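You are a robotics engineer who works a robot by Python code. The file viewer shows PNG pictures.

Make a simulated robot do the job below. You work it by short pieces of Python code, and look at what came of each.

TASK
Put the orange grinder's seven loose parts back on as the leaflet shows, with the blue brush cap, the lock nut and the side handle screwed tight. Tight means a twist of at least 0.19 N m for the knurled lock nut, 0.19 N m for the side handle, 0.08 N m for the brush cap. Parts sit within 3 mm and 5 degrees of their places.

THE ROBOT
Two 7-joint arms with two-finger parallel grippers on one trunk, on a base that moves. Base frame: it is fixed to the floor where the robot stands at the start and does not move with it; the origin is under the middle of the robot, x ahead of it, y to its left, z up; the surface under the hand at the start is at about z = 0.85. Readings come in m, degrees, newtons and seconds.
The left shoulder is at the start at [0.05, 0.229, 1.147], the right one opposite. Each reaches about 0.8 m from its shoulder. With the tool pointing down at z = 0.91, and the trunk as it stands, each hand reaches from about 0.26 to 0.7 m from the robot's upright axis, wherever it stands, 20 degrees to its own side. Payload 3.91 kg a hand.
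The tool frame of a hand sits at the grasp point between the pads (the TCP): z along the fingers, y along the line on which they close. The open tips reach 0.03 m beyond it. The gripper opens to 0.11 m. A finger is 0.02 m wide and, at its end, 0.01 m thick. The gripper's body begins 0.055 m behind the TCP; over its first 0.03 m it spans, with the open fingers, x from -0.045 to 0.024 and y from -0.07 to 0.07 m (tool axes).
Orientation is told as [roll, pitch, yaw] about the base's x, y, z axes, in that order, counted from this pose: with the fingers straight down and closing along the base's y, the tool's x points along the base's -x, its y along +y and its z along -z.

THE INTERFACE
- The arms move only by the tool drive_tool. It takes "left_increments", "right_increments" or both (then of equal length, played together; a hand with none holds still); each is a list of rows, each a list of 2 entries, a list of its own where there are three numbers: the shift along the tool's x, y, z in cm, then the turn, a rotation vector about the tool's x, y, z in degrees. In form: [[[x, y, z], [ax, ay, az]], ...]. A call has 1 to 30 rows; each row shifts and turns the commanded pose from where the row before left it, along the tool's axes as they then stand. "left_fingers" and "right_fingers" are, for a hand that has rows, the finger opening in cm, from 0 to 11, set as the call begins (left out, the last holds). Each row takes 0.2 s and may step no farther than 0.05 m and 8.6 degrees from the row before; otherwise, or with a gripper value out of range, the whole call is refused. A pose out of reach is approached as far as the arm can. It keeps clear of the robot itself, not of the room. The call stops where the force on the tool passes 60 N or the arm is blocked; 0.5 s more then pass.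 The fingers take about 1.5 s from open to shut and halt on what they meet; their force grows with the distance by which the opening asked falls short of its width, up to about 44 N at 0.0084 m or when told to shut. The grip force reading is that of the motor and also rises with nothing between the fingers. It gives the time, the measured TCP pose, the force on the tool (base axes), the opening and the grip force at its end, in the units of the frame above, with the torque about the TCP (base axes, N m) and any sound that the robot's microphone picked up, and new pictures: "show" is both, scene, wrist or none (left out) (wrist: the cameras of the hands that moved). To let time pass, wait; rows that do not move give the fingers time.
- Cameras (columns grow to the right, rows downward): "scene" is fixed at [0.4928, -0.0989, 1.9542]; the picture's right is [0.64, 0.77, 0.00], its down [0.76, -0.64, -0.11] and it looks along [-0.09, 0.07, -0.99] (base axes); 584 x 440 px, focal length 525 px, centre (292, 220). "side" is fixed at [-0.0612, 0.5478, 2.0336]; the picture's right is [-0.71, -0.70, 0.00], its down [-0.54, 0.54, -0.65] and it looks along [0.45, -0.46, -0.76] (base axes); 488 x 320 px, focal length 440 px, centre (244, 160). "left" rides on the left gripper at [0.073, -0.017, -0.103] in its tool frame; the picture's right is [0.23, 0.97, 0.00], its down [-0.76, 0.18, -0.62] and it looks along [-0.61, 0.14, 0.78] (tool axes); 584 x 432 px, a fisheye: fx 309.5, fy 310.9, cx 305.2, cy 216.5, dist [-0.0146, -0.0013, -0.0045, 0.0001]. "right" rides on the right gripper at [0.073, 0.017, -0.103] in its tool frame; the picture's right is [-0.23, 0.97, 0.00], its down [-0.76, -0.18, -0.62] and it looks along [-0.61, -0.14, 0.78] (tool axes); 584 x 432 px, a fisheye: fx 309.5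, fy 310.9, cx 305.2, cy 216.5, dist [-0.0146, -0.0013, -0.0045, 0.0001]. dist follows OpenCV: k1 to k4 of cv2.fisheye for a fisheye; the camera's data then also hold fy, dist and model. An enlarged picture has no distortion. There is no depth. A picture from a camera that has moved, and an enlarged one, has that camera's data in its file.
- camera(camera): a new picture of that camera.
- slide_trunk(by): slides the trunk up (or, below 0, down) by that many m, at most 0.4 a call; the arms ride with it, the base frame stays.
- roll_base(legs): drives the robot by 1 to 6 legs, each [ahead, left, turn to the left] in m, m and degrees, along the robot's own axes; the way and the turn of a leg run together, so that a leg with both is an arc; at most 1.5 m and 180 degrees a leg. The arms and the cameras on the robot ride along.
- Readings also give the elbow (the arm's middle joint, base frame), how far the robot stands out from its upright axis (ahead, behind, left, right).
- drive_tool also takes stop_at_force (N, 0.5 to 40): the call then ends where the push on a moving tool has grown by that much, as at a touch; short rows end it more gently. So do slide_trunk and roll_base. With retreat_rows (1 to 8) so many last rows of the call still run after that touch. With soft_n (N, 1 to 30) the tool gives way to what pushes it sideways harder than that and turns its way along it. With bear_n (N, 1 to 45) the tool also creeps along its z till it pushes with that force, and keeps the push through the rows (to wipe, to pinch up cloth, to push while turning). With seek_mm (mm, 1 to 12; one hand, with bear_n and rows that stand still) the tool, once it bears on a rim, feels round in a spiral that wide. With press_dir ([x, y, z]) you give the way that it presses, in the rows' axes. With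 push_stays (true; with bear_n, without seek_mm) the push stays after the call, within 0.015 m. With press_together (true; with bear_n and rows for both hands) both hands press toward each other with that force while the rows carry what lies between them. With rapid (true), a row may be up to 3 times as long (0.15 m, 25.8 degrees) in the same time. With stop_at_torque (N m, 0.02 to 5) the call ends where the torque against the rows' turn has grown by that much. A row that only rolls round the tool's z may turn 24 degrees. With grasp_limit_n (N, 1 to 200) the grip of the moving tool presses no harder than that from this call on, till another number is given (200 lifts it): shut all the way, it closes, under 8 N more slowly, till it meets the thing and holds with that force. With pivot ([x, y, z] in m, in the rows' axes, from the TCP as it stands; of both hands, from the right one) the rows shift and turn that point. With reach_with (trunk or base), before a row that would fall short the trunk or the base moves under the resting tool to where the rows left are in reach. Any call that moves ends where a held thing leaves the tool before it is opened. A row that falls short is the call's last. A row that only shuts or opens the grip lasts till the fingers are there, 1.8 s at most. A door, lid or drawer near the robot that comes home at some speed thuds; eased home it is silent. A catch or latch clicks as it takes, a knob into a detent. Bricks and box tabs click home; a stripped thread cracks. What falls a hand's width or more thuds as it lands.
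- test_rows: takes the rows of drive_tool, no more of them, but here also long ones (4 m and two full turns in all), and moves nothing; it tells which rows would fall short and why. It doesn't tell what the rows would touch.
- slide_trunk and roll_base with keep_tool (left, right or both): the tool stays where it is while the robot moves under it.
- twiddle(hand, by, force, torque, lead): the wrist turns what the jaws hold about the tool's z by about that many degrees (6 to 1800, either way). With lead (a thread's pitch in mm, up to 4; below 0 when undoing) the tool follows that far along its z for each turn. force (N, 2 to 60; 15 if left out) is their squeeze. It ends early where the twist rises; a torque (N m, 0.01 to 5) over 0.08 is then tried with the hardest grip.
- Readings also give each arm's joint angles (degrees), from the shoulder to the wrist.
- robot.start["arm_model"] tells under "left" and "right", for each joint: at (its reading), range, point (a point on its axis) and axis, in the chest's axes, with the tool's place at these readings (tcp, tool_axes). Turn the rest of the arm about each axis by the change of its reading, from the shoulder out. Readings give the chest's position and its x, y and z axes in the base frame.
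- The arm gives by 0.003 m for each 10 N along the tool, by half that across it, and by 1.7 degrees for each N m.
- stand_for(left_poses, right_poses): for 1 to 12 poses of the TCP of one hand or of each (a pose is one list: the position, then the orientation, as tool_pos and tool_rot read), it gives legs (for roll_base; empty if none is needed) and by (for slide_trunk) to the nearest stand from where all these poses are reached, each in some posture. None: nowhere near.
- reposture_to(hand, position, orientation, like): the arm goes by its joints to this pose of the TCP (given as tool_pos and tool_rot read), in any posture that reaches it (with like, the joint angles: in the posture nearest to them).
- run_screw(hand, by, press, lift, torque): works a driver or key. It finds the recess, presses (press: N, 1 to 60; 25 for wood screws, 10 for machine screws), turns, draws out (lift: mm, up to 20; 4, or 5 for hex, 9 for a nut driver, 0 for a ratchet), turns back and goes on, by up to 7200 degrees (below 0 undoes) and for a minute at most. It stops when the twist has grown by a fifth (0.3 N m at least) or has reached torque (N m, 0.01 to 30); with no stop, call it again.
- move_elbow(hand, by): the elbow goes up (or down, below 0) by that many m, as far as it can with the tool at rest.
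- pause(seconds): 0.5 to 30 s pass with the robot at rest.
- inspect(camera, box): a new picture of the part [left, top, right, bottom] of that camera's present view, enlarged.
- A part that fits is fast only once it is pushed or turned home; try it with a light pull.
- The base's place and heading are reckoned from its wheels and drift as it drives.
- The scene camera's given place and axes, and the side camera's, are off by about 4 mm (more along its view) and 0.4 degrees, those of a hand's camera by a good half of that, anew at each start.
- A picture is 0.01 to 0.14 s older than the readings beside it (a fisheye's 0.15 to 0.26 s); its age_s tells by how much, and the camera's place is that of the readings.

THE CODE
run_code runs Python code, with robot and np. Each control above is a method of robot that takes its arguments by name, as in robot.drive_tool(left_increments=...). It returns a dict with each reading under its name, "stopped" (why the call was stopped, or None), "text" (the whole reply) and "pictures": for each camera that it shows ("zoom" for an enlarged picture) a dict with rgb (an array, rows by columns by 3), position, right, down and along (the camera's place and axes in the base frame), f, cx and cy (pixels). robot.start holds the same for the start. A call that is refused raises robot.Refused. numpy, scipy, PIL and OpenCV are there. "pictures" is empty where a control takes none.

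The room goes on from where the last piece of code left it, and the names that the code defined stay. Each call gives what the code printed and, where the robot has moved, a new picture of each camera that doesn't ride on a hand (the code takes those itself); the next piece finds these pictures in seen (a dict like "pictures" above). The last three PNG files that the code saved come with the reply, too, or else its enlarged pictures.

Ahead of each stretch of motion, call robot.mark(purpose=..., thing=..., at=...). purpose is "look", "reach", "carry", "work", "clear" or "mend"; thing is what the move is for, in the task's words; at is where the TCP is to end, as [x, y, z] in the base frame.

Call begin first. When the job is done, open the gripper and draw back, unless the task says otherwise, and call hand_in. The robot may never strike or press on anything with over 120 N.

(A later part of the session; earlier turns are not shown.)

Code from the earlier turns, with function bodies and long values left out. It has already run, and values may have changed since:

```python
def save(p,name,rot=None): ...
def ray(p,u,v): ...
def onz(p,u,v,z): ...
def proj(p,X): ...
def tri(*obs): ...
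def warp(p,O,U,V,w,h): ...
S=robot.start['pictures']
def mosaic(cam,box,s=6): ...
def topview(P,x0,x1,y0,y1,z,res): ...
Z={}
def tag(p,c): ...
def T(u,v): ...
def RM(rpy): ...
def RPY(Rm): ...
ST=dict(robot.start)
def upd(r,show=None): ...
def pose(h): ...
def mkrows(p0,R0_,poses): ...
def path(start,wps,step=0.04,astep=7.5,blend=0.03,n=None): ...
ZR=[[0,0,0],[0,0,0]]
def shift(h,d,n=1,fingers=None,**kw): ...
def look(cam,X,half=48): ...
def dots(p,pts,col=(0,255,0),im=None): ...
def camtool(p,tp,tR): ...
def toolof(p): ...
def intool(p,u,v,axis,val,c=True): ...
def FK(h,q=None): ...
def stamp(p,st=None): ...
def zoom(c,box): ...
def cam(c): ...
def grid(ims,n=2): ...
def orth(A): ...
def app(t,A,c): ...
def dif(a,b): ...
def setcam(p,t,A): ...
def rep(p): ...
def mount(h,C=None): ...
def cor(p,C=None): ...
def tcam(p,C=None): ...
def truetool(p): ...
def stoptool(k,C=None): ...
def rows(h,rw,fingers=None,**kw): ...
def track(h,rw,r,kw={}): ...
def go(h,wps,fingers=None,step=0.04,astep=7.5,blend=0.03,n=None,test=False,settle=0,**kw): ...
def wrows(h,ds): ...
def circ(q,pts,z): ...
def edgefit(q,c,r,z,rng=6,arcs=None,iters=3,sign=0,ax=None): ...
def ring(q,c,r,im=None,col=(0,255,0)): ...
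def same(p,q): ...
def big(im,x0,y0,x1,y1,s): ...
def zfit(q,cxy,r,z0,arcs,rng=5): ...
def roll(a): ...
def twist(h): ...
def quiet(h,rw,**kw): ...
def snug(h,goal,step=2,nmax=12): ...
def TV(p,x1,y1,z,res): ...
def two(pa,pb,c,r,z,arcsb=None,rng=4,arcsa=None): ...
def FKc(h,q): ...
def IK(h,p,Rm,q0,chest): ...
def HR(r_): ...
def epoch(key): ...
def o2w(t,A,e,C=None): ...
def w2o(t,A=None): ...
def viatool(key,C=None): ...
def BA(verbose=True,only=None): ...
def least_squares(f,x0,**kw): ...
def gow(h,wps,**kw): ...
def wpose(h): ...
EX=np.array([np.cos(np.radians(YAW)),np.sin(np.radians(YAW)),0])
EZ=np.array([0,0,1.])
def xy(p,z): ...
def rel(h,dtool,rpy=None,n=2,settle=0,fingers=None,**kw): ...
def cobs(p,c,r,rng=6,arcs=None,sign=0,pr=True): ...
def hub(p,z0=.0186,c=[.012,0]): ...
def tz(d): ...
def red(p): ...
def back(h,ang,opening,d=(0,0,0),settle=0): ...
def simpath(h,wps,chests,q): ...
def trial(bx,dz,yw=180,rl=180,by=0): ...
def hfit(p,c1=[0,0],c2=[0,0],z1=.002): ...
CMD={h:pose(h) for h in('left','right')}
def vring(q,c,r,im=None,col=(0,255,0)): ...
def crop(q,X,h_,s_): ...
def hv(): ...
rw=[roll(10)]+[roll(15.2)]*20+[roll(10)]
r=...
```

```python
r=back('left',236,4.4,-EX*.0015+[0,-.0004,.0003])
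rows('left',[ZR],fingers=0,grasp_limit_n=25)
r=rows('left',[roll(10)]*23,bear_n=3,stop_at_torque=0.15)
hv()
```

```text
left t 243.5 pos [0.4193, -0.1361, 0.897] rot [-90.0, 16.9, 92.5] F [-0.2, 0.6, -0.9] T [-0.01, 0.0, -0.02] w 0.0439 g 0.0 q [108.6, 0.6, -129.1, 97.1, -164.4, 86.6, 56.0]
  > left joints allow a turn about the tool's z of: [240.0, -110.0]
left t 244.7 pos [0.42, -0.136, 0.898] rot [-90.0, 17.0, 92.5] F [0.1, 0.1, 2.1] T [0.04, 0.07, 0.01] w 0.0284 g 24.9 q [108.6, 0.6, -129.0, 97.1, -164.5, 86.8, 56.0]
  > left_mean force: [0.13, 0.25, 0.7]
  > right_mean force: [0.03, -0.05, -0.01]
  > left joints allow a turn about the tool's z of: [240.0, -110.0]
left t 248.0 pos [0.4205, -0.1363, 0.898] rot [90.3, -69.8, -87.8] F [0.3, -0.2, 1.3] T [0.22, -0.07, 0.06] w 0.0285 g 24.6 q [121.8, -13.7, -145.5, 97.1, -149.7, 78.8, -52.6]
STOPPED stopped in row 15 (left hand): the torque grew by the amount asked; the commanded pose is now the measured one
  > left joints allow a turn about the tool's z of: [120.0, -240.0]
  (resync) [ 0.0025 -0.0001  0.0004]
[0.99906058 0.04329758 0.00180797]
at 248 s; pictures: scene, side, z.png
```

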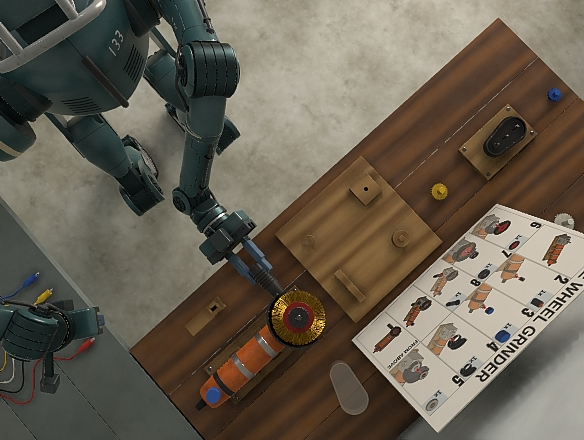

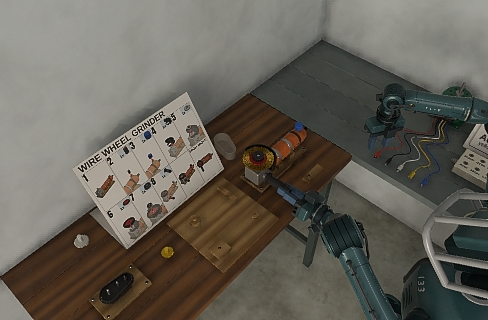

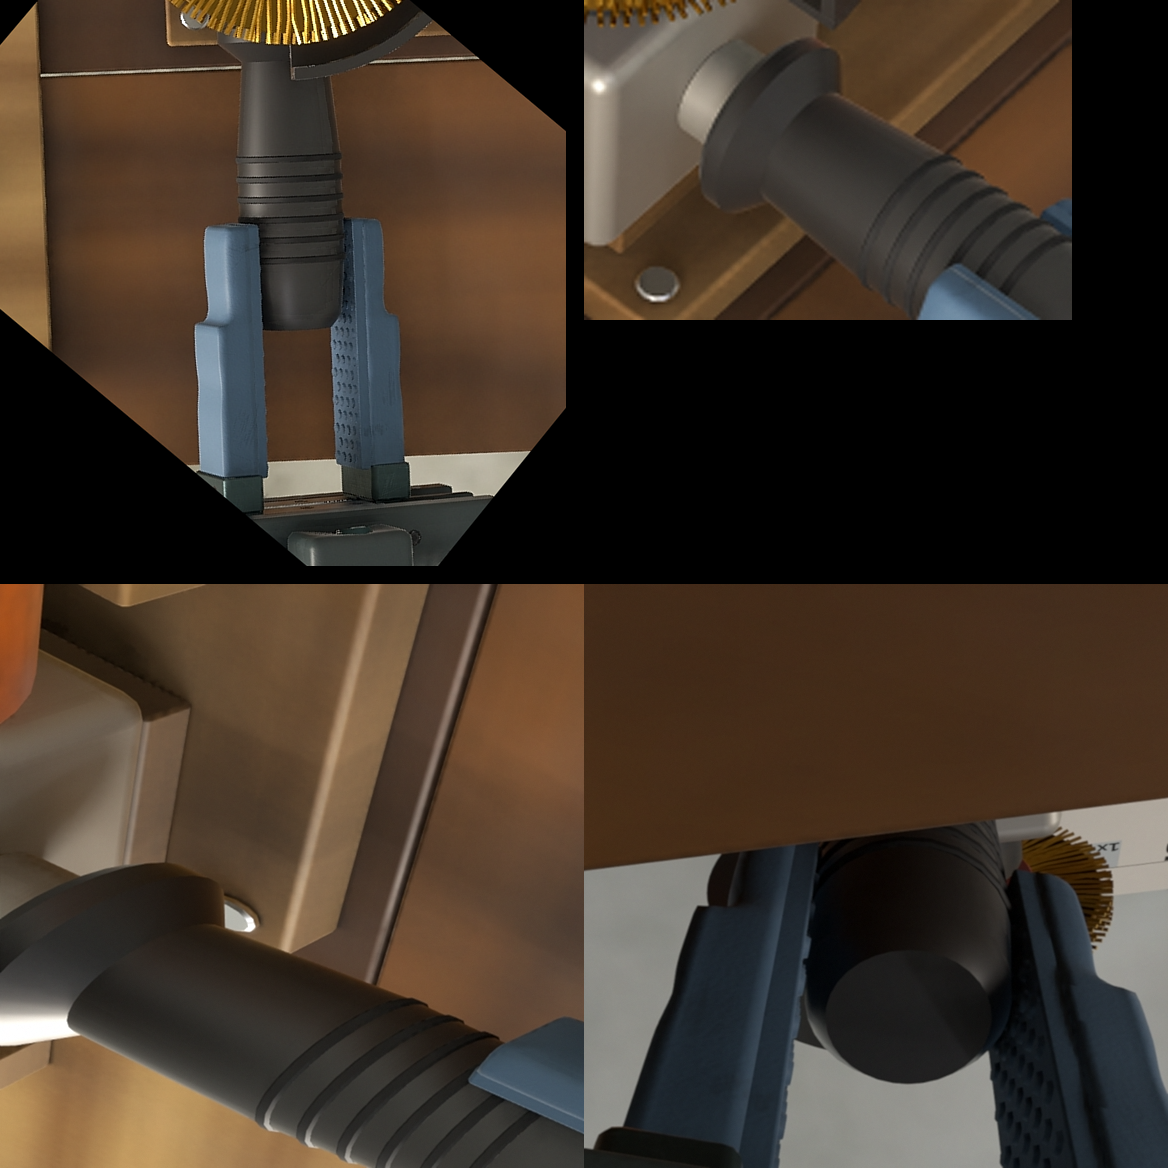

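```python
quiet('left',[roll(1.5)],grasp_limit_n=38,left_fingers=0);print(twist('left'),ST['left_grip_force'])
snug('left',0.29,step=2.5,nmax=8)
```

```text
0.21853357088642428 34.1
0 0.25 [90.4, -67.1, -88.1] [0.7, -2.7, 3.1] 0.0281
1 0.293 [90.4, -64.5, -88.0] [-0.2, 0.7, 0.6] 0.0281
2 0.28 [90.3, -63.1, -88.1] [0.2, -0.3, 1.2] 0.0281
3 0.372 [90.4, -61.7, -88.0] [-1.2, -1.0, 1.5] 0.0281
at 251 s; pictures: scene, side
```

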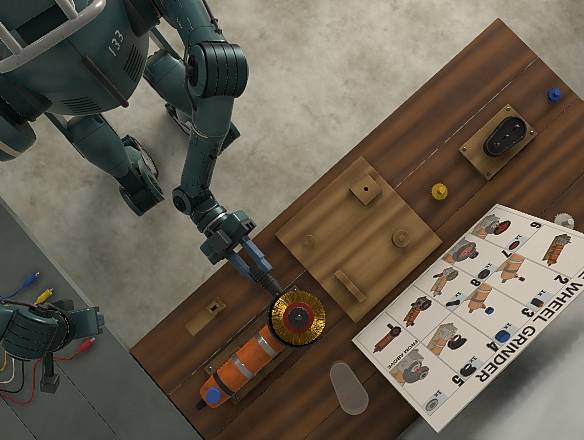

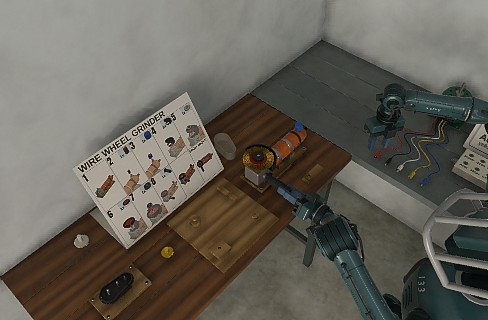

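```python
robot.mark(purpose='clear',thing='side handle',at=[0.33,-0.14,0.96])
rows('left',[ZR],fingers=5.5)
CMD['left']=pose('left');p0,Rm=CMD['left']
wp=[(p0-EX*.07,Rm),(p0-EX*.09+EZ*.06,Rm)]
go('left',wp,test=True,blend=.02)
go('left',wp,blend=.02,step=.03,settle=2)
F1=mosaic('scene',[170,250,350,430]);tag(F1,'scene')
save(topview(cor(F1),0.39,0.63,-0.41,-0.05,0.93,0.0003),'t.png')
Z['fs']=look('side',[.52,-.22,.92],50);Z['fs2']=look('side',[.51,-.135,.92],30)
save(grid([big(Z['fs']['rgb'],0,0,488,320,2),big(Z['fs2']['rgb'],0,0,488,320,2)],1),'z.png')
save(grid([S['scene']['rgb'],cam('scene')['rgb']]),'w.png')
```

```text
left t 251.8 pos [0.4205, -0.1366, 0.8974] rot [90.2, -61.3, -87.7] F [0.2, -0.2, 0.4] T [-0.01, 0.01, 0.02] w 0.0553 g 0.1 q [120.0, -11.5, -143.4, 97.1, -151.8, 80.2, -63.4]
  > left_mean force: [-0.22, -0.36, 0.59]
  > right_mean force: [0.04, 0.17, -0.07]
  > left joints allow a turn about the tool's z of: [110.0, -250.0]
5 every row is in reach
left t 253.5 pos [0.3296, -0.1388, 0.9538] rot [90.2, -61.3, -87.7] F [-1.0, -0.6, 0.0] T [0.01, 0.02, 0.02] w 0.0553 g 0.0 q [130.3, -6.5, -130.4, 116.1, -145.1, 92.4, -67.7]
  > left_mean force: [0.01, 0.01, 0.09]
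  > right_mean force: [-0.14, 0.07, -0.12]
  > left joints allow a turn about the tool's z of: [60.0, -260.0]
at 254 s; pictures: scene, side, t.png, z.png, w.png
```

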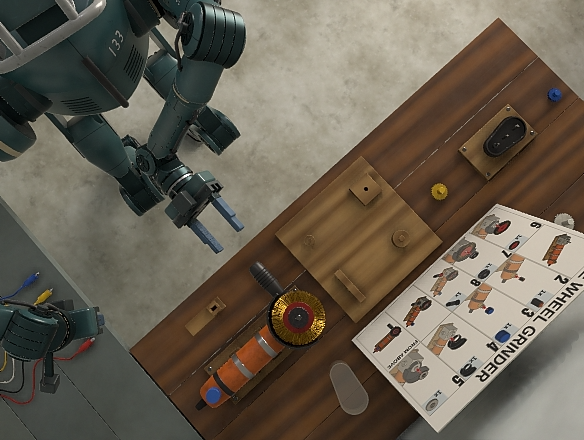

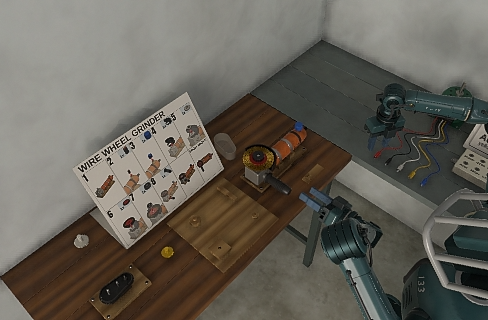

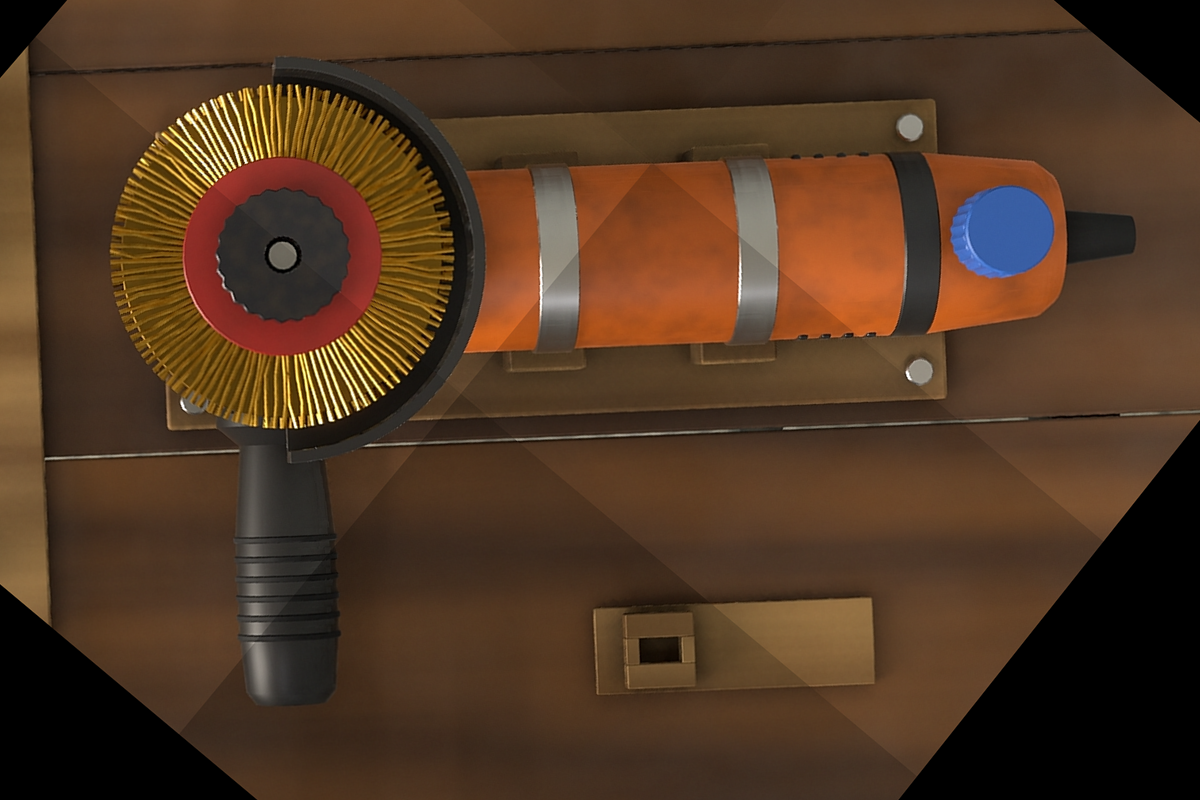

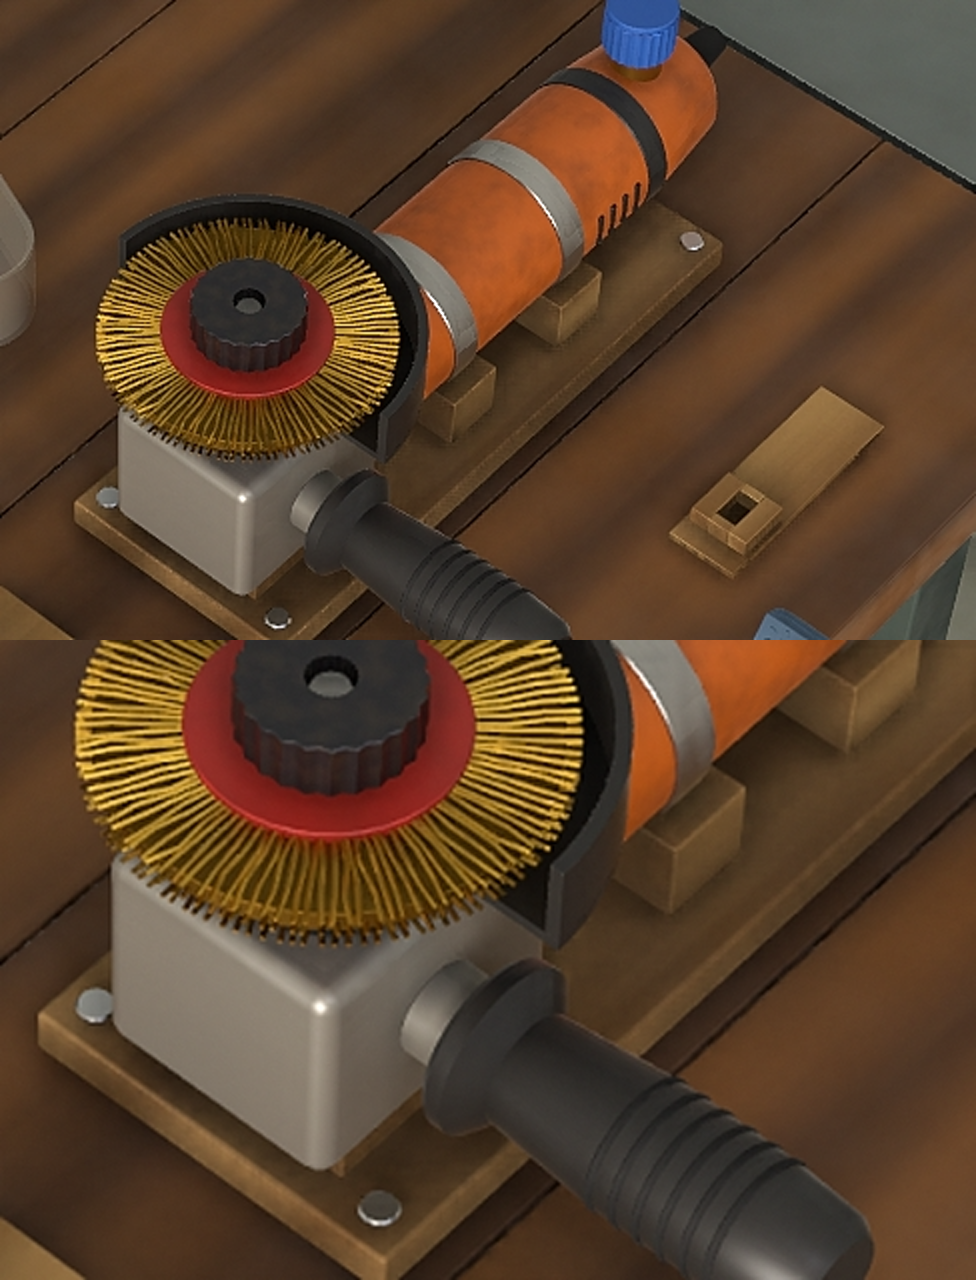

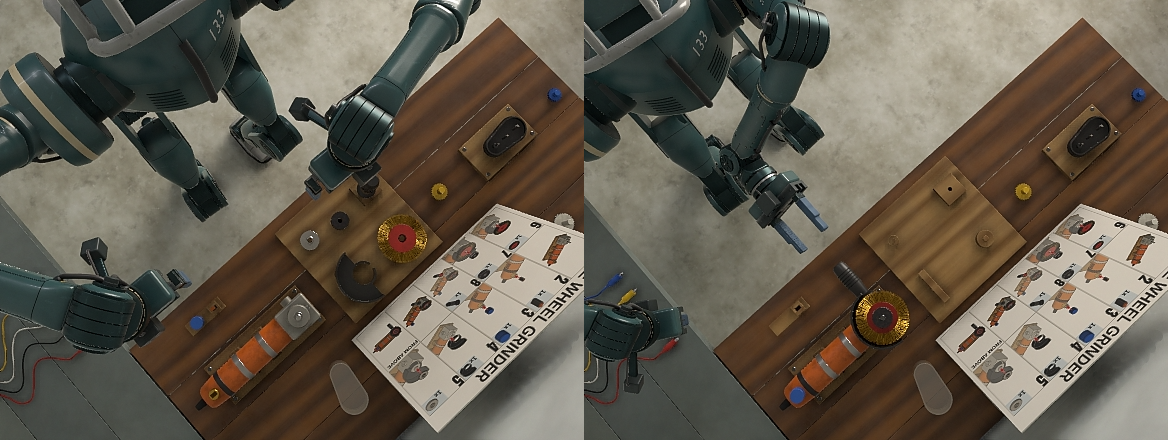

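Request:
hand_in()

```text
Handed in.
```

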